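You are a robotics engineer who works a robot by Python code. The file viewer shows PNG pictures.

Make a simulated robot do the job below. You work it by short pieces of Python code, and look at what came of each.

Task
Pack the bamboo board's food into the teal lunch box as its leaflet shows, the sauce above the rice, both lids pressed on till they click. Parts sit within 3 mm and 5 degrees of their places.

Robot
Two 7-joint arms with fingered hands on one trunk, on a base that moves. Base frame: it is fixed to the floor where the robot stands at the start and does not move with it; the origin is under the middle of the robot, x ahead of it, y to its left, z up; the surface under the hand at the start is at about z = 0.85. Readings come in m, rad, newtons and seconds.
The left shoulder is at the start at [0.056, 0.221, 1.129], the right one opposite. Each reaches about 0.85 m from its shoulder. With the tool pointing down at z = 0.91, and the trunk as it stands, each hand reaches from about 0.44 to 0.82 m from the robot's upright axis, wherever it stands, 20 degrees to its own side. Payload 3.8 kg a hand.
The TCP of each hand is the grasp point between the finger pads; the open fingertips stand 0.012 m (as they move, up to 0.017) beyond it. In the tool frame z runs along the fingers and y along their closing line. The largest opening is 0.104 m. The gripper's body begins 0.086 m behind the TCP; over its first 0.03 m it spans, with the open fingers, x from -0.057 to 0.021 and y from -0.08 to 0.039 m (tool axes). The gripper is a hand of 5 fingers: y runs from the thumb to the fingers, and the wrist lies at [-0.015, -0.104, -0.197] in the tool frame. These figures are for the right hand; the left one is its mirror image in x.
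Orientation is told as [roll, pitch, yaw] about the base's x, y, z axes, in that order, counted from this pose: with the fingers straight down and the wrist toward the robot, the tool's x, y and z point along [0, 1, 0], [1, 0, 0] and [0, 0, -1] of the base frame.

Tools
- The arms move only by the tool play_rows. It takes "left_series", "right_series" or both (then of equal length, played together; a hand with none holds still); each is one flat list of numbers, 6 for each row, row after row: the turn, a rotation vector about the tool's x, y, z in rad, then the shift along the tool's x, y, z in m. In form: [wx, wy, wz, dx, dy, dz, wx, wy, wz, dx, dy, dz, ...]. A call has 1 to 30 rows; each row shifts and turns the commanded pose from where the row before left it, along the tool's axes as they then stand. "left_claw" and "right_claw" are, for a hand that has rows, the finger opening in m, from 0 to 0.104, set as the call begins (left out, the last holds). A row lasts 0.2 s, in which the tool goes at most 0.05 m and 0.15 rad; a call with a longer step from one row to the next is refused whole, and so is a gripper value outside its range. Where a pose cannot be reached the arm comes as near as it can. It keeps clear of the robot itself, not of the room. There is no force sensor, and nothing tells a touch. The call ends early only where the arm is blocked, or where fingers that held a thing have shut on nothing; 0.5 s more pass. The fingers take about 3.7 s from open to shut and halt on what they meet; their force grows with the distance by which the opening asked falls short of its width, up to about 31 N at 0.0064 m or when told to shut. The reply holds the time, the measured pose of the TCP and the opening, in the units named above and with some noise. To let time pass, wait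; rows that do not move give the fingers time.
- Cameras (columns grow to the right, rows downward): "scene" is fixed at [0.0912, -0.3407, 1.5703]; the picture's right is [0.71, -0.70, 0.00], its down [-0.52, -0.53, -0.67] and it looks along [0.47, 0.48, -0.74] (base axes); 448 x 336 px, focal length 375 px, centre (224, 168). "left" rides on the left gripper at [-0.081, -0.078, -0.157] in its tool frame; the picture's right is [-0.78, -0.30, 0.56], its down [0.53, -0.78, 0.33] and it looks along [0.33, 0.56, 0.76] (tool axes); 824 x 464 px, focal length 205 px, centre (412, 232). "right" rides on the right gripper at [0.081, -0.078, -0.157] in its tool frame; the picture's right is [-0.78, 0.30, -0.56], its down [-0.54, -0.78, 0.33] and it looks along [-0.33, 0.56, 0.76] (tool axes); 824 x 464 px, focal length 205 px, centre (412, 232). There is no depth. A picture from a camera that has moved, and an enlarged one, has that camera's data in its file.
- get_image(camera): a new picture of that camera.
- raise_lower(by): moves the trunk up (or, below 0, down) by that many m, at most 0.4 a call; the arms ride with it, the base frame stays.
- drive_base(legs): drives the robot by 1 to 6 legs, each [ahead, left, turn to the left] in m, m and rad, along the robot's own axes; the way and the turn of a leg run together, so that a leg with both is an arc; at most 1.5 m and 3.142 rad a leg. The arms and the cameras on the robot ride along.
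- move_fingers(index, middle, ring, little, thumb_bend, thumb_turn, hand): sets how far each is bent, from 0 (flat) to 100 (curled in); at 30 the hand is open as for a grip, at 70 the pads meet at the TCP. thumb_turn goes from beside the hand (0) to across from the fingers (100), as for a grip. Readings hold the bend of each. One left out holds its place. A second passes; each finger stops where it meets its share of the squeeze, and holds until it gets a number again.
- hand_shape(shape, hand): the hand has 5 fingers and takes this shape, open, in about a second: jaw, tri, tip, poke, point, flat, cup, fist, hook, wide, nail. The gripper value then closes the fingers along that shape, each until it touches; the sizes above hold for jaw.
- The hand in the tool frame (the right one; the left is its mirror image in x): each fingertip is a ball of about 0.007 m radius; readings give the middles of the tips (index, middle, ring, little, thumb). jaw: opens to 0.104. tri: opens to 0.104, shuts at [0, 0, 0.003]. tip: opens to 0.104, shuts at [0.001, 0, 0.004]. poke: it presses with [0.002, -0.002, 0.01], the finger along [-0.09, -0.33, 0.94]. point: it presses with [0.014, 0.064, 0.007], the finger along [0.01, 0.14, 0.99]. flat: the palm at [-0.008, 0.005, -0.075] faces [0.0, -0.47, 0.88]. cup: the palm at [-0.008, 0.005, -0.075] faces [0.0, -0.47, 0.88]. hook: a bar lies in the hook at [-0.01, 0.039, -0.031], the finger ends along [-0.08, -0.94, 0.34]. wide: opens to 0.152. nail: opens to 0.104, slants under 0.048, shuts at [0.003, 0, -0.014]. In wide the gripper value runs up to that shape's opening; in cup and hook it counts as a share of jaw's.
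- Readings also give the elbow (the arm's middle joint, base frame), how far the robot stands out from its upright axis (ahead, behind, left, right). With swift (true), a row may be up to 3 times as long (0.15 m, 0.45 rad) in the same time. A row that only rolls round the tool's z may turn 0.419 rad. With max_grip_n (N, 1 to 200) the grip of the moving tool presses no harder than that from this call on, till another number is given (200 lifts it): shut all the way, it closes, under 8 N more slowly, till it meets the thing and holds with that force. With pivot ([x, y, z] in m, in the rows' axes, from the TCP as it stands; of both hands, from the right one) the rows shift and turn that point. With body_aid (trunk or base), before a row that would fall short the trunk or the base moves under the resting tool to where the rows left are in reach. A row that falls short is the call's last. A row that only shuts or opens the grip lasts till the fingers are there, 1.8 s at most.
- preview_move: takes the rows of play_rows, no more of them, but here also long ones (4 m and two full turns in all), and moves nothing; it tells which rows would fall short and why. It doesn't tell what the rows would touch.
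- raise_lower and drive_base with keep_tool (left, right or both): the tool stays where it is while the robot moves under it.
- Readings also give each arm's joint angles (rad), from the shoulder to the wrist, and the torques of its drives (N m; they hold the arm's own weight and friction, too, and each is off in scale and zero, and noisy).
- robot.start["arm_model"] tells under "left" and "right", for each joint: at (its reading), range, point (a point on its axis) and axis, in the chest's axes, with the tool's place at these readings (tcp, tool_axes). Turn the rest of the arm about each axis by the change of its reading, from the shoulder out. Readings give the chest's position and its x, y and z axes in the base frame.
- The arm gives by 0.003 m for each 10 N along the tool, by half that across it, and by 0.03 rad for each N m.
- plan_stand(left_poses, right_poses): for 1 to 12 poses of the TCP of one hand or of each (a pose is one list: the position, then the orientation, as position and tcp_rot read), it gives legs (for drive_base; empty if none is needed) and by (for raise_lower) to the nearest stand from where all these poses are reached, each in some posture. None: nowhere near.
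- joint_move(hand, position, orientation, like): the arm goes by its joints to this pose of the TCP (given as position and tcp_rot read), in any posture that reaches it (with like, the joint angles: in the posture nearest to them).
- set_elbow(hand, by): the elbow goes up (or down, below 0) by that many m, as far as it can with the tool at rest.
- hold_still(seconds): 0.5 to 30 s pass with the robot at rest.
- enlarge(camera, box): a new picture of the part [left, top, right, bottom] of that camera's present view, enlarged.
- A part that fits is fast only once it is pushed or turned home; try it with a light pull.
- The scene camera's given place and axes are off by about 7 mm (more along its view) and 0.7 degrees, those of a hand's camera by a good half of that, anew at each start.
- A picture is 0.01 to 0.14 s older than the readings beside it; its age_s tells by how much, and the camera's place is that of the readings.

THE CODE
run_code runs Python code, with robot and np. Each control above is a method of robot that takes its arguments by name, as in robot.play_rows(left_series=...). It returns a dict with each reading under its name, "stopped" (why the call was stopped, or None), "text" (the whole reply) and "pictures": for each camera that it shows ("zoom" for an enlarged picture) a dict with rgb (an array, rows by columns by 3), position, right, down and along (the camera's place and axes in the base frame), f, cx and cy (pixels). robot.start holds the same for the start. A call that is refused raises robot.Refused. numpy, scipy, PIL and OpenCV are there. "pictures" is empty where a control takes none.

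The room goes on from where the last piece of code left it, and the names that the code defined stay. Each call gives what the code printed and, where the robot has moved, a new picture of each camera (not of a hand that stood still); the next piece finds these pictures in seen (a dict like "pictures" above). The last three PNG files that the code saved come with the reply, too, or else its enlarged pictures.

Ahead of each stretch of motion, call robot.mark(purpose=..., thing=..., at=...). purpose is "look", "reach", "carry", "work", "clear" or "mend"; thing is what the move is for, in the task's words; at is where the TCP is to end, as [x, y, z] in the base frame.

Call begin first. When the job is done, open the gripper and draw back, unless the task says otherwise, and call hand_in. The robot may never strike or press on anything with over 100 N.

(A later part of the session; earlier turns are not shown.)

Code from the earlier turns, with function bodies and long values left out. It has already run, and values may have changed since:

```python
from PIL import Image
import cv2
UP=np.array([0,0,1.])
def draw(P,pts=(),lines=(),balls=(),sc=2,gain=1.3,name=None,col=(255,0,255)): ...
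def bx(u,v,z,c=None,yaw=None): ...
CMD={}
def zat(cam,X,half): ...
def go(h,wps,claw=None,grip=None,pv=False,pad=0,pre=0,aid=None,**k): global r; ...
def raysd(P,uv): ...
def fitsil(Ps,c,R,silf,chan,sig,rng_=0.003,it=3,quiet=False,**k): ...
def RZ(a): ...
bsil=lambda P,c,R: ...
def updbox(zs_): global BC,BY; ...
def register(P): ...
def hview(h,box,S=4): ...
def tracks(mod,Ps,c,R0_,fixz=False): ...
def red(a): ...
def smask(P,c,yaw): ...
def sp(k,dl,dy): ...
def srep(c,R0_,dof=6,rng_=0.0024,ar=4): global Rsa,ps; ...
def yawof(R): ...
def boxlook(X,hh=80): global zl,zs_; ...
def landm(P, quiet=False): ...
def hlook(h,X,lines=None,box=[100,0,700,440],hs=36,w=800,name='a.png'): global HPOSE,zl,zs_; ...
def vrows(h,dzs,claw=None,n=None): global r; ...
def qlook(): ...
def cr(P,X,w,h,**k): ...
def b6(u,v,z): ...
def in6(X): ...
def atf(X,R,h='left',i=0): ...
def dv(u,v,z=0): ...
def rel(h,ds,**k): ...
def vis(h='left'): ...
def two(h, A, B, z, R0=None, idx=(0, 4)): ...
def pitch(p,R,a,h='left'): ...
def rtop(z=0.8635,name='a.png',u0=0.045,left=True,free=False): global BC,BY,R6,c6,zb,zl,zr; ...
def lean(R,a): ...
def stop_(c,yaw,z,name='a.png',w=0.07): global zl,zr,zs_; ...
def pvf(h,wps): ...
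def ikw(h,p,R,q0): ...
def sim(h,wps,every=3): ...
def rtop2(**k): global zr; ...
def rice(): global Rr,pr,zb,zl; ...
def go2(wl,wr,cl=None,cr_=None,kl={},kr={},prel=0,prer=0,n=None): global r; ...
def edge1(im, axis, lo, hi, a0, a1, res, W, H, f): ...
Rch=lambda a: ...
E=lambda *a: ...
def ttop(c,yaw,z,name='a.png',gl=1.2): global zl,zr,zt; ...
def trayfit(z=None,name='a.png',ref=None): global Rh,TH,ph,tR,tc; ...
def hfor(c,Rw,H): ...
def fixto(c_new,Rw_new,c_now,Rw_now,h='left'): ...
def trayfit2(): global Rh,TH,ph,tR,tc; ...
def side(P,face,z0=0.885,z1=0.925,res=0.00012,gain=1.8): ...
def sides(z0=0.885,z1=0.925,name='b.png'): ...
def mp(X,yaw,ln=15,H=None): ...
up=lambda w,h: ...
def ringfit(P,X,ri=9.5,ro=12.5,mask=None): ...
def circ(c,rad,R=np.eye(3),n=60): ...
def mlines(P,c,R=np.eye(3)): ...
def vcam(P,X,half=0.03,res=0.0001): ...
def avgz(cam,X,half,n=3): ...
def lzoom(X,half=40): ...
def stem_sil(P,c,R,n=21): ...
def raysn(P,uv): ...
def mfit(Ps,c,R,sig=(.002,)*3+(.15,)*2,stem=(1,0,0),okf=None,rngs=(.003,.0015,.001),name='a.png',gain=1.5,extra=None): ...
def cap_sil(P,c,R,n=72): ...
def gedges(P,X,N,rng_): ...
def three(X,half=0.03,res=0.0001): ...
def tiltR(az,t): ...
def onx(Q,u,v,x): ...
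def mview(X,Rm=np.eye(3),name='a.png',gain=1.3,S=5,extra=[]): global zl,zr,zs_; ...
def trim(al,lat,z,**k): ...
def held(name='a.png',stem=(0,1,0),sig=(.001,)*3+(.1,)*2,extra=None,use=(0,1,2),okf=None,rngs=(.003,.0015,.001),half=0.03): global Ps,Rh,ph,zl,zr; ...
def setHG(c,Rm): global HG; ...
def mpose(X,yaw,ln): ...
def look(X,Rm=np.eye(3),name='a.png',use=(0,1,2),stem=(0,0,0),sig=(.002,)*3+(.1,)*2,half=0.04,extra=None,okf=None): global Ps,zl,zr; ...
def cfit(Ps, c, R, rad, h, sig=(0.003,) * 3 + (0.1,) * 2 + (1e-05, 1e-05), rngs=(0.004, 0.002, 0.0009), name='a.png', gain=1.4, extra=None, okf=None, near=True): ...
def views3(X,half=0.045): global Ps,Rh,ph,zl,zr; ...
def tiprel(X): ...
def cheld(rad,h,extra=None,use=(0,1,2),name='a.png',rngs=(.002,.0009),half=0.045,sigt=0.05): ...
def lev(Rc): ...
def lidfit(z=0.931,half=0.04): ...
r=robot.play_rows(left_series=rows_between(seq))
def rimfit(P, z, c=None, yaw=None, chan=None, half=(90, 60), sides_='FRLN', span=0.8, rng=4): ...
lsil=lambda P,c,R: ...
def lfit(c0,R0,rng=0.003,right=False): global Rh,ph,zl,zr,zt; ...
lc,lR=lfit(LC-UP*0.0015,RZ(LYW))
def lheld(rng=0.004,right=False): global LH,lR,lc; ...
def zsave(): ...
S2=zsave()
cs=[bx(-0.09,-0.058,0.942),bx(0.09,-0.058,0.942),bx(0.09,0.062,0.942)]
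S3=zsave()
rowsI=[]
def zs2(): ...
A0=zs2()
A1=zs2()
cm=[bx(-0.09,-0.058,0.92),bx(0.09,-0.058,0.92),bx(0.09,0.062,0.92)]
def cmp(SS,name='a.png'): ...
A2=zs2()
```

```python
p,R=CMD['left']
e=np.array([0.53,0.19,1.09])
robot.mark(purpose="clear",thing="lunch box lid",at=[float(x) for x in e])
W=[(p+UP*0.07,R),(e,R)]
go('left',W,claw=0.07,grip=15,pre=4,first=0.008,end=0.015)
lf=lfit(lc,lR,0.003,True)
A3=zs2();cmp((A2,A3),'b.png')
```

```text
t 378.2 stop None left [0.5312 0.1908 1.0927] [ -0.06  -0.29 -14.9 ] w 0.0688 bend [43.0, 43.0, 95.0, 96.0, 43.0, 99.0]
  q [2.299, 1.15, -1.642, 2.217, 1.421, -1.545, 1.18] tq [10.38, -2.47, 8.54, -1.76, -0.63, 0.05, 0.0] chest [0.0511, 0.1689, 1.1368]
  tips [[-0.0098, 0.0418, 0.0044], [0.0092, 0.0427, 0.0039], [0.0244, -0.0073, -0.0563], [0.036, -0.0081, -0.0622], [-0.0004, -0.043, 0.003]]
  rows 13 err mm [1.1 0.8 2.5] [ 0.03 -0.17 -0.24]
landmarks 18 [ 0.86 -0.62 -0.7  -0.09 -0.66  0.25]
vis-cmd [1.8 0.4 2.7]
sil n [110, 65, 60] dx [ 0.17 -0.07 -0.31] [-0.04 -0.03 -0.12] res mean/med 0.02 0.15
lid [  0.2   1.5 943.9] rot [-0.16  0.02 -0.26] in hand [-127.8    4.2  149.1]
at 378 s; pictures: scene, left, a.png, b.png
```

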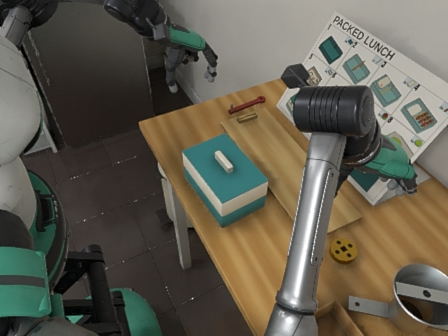

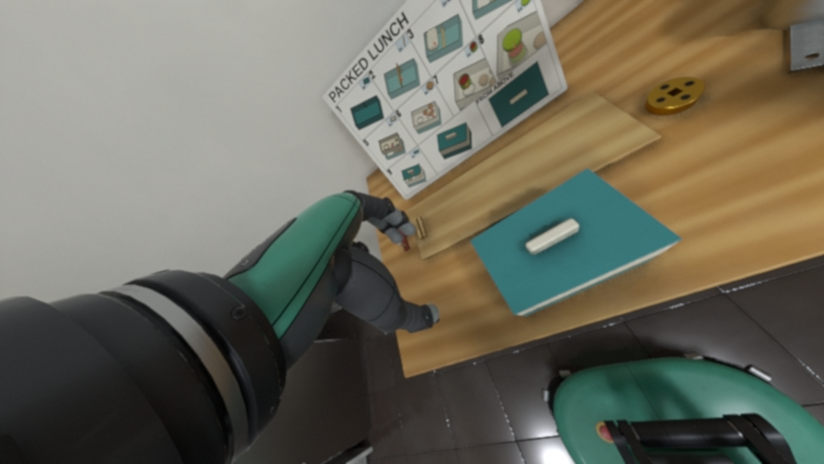

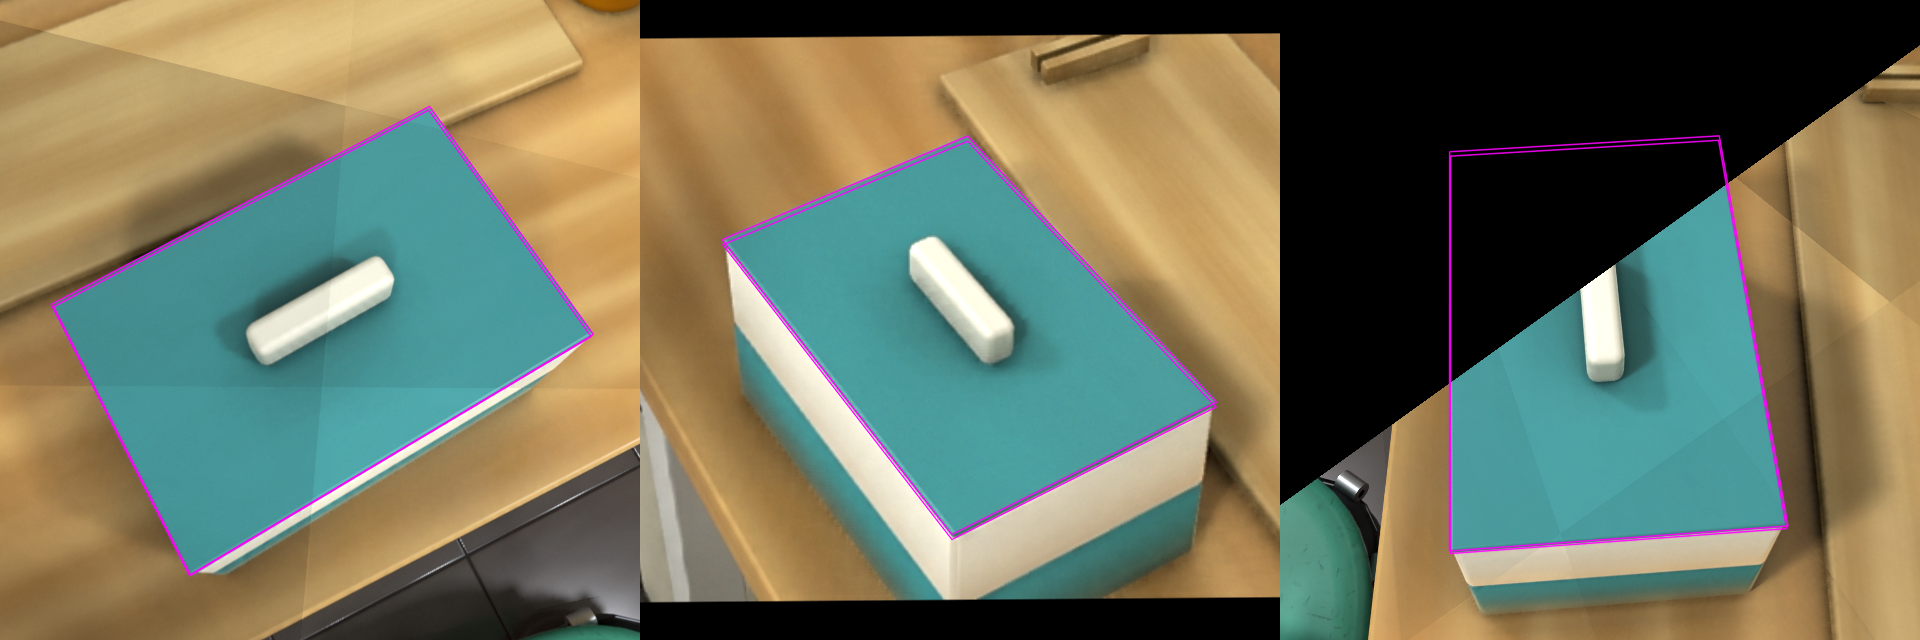

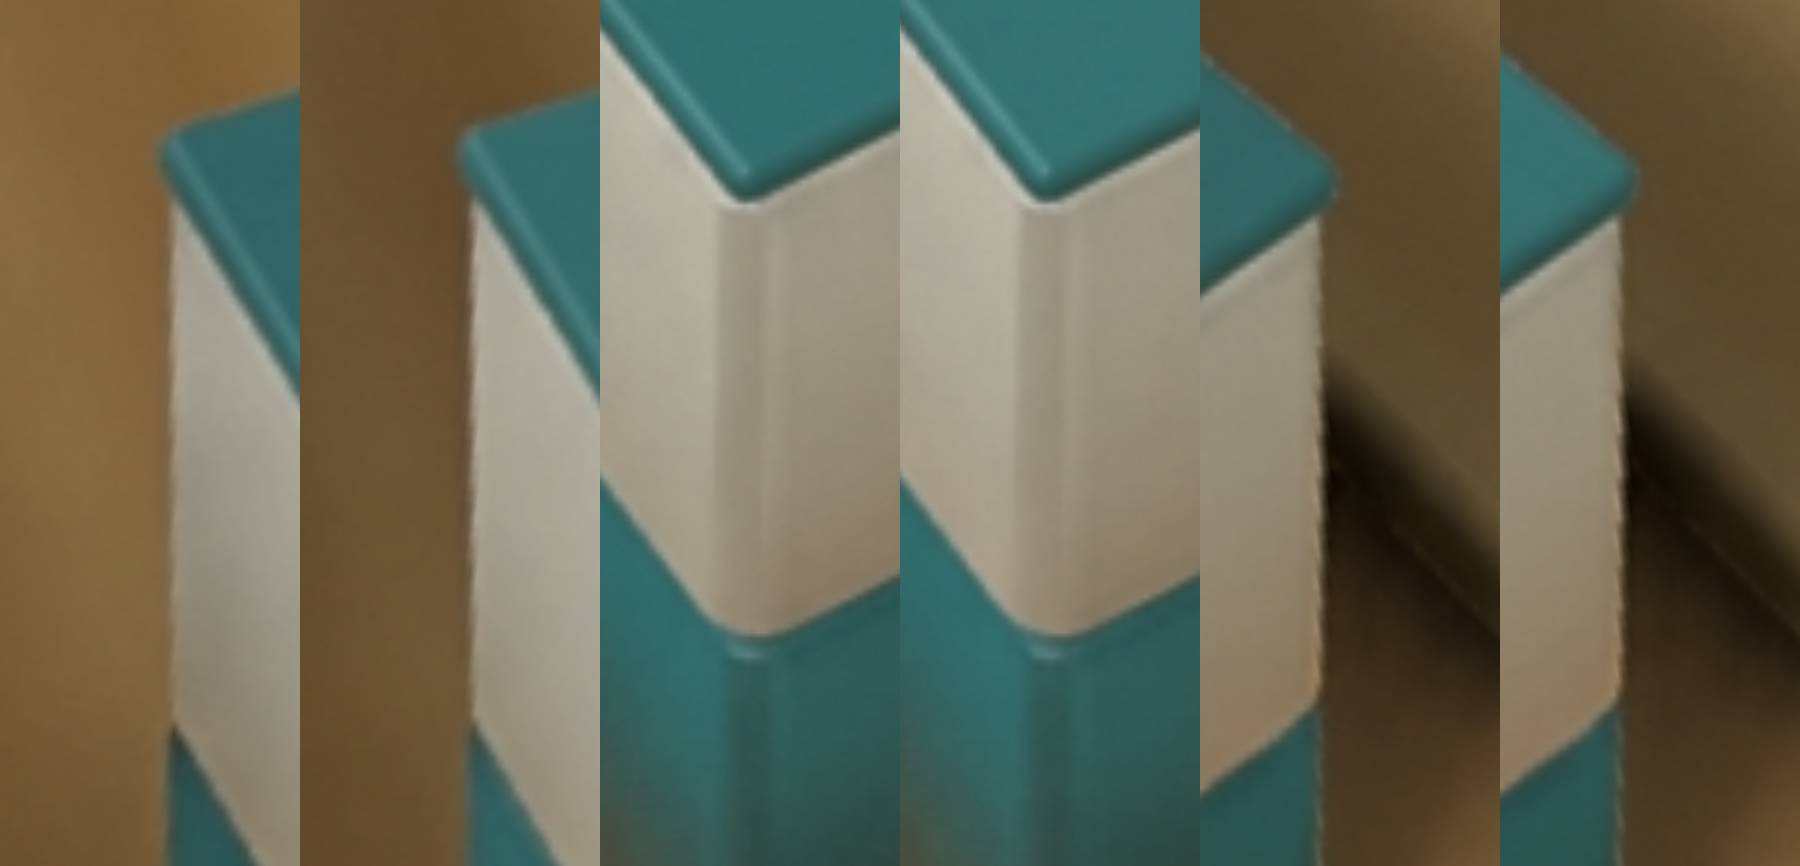

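```python
s0=robot.start['pictures']['scene']['rgb'];s1=robot.get_image(camera='scene')['pictures']['scene']['rgb']
Image.fromarray(cv2.resize(np.hstack([s0,s1]),None,fx=2.1,fy=2.1,interpolation=cv2.INTER_CUBIC)).save('a.png')
Image.fromarray(cv2.resize(robot.get_image(camera='right')['pictures']['right']['rgb'],None,fx=2,fy=2,interpolation=cv2.INTER_CUBIC)).save('b.png')
print(r['right_gripper_width'],r['right_position'],r['left_gripper_width'])
```

```text
0.1035 [0.4872, -0.23, 1.1264] 0.0688
at 378 s; pictures: a.png, b.png
```

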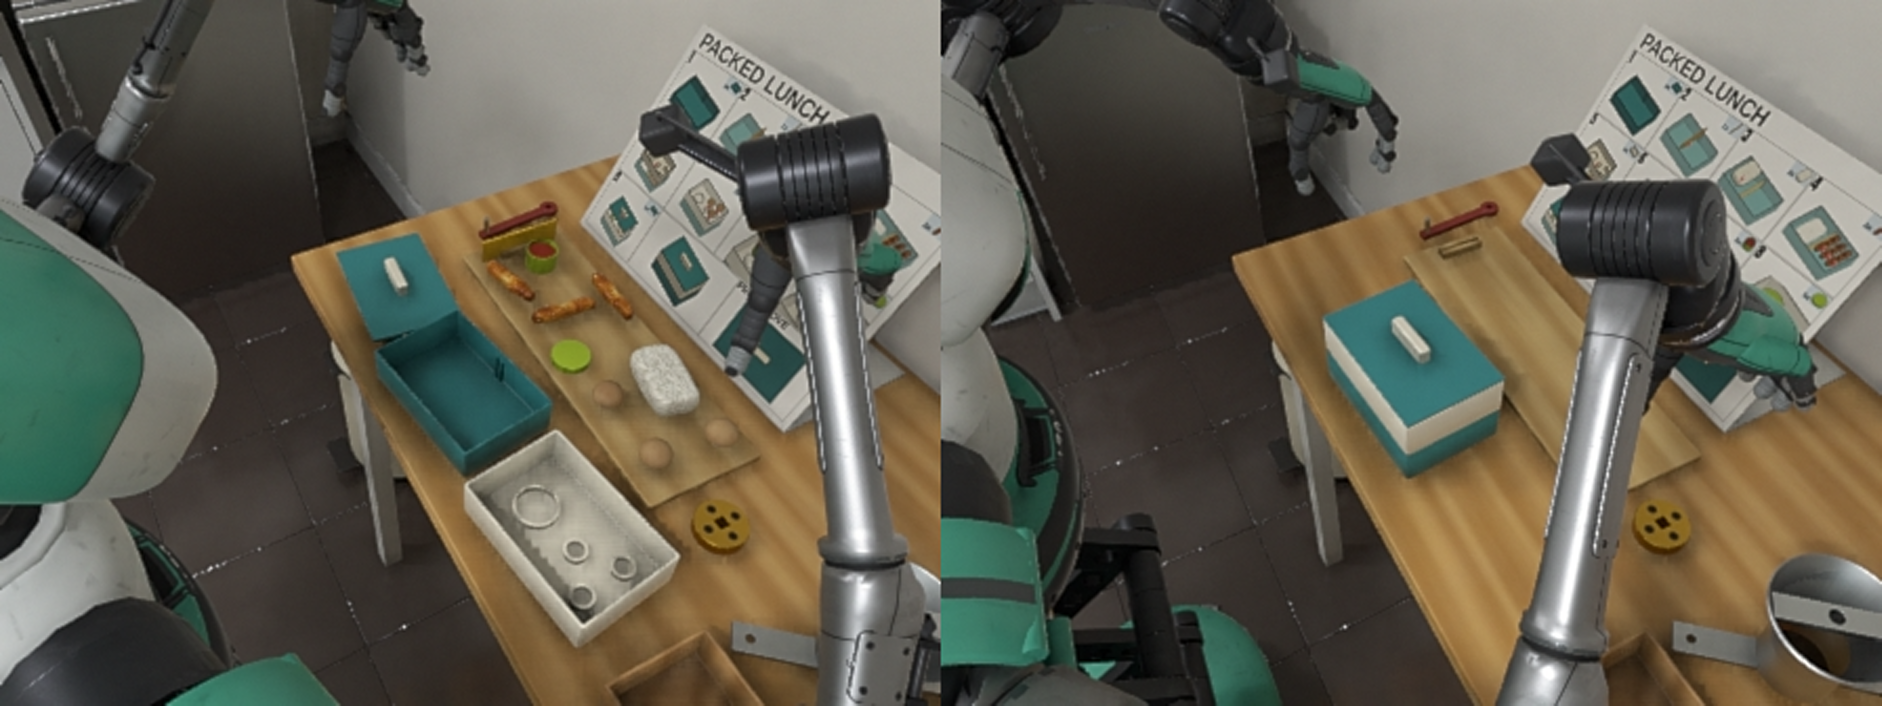

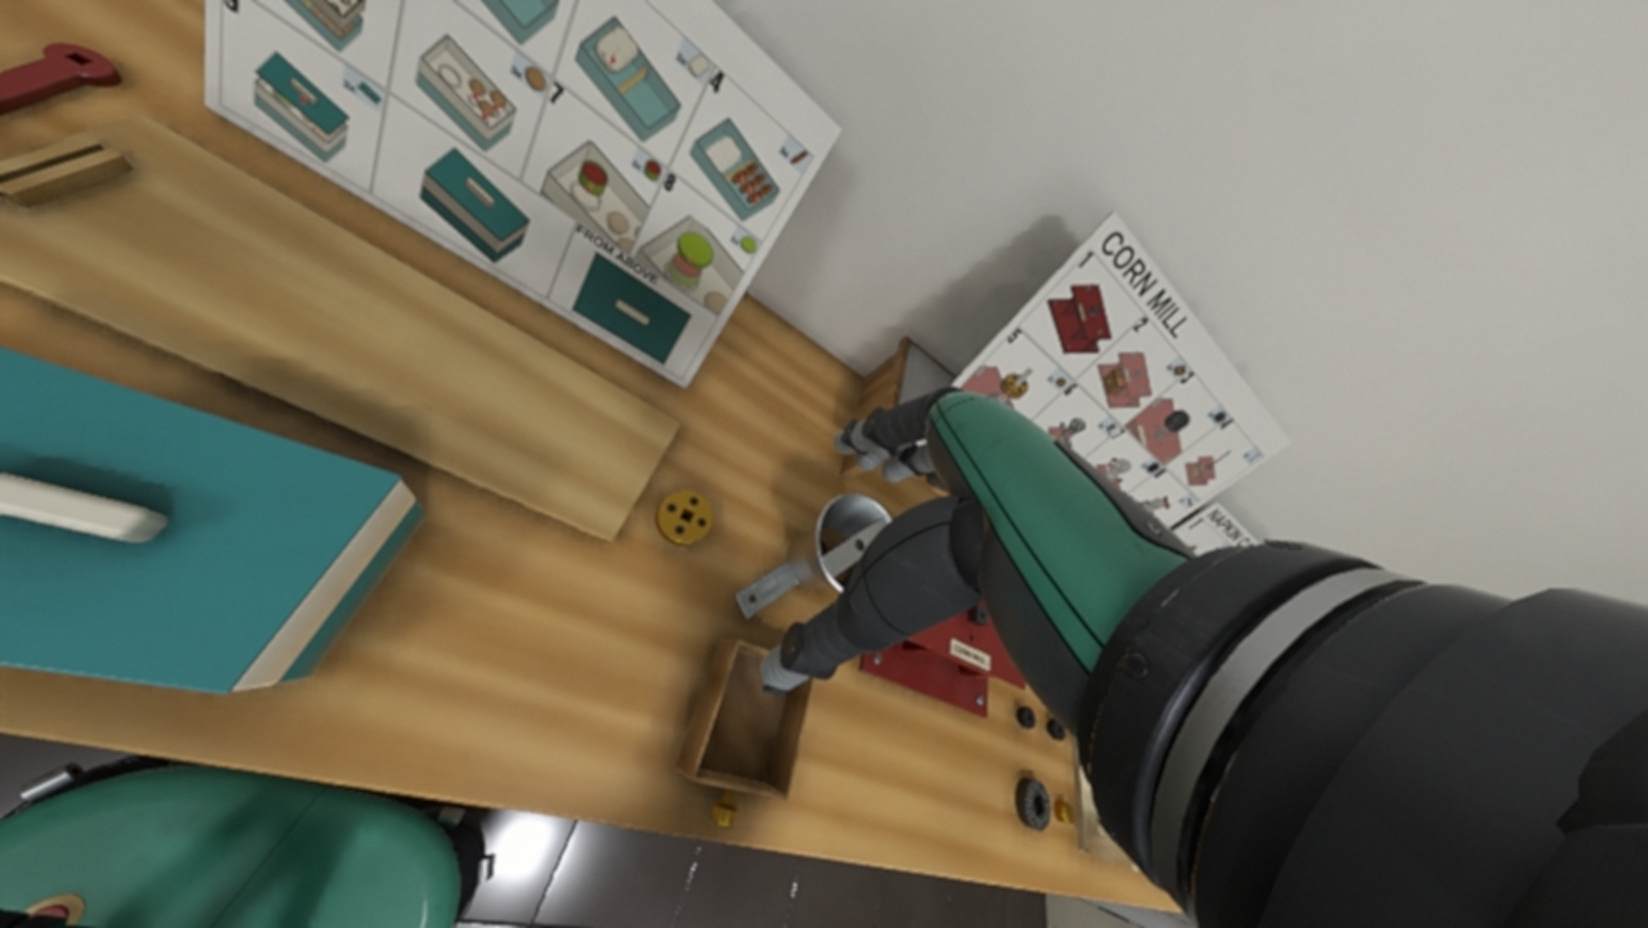

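Request:
hand_in()

```text
Handed in.
```

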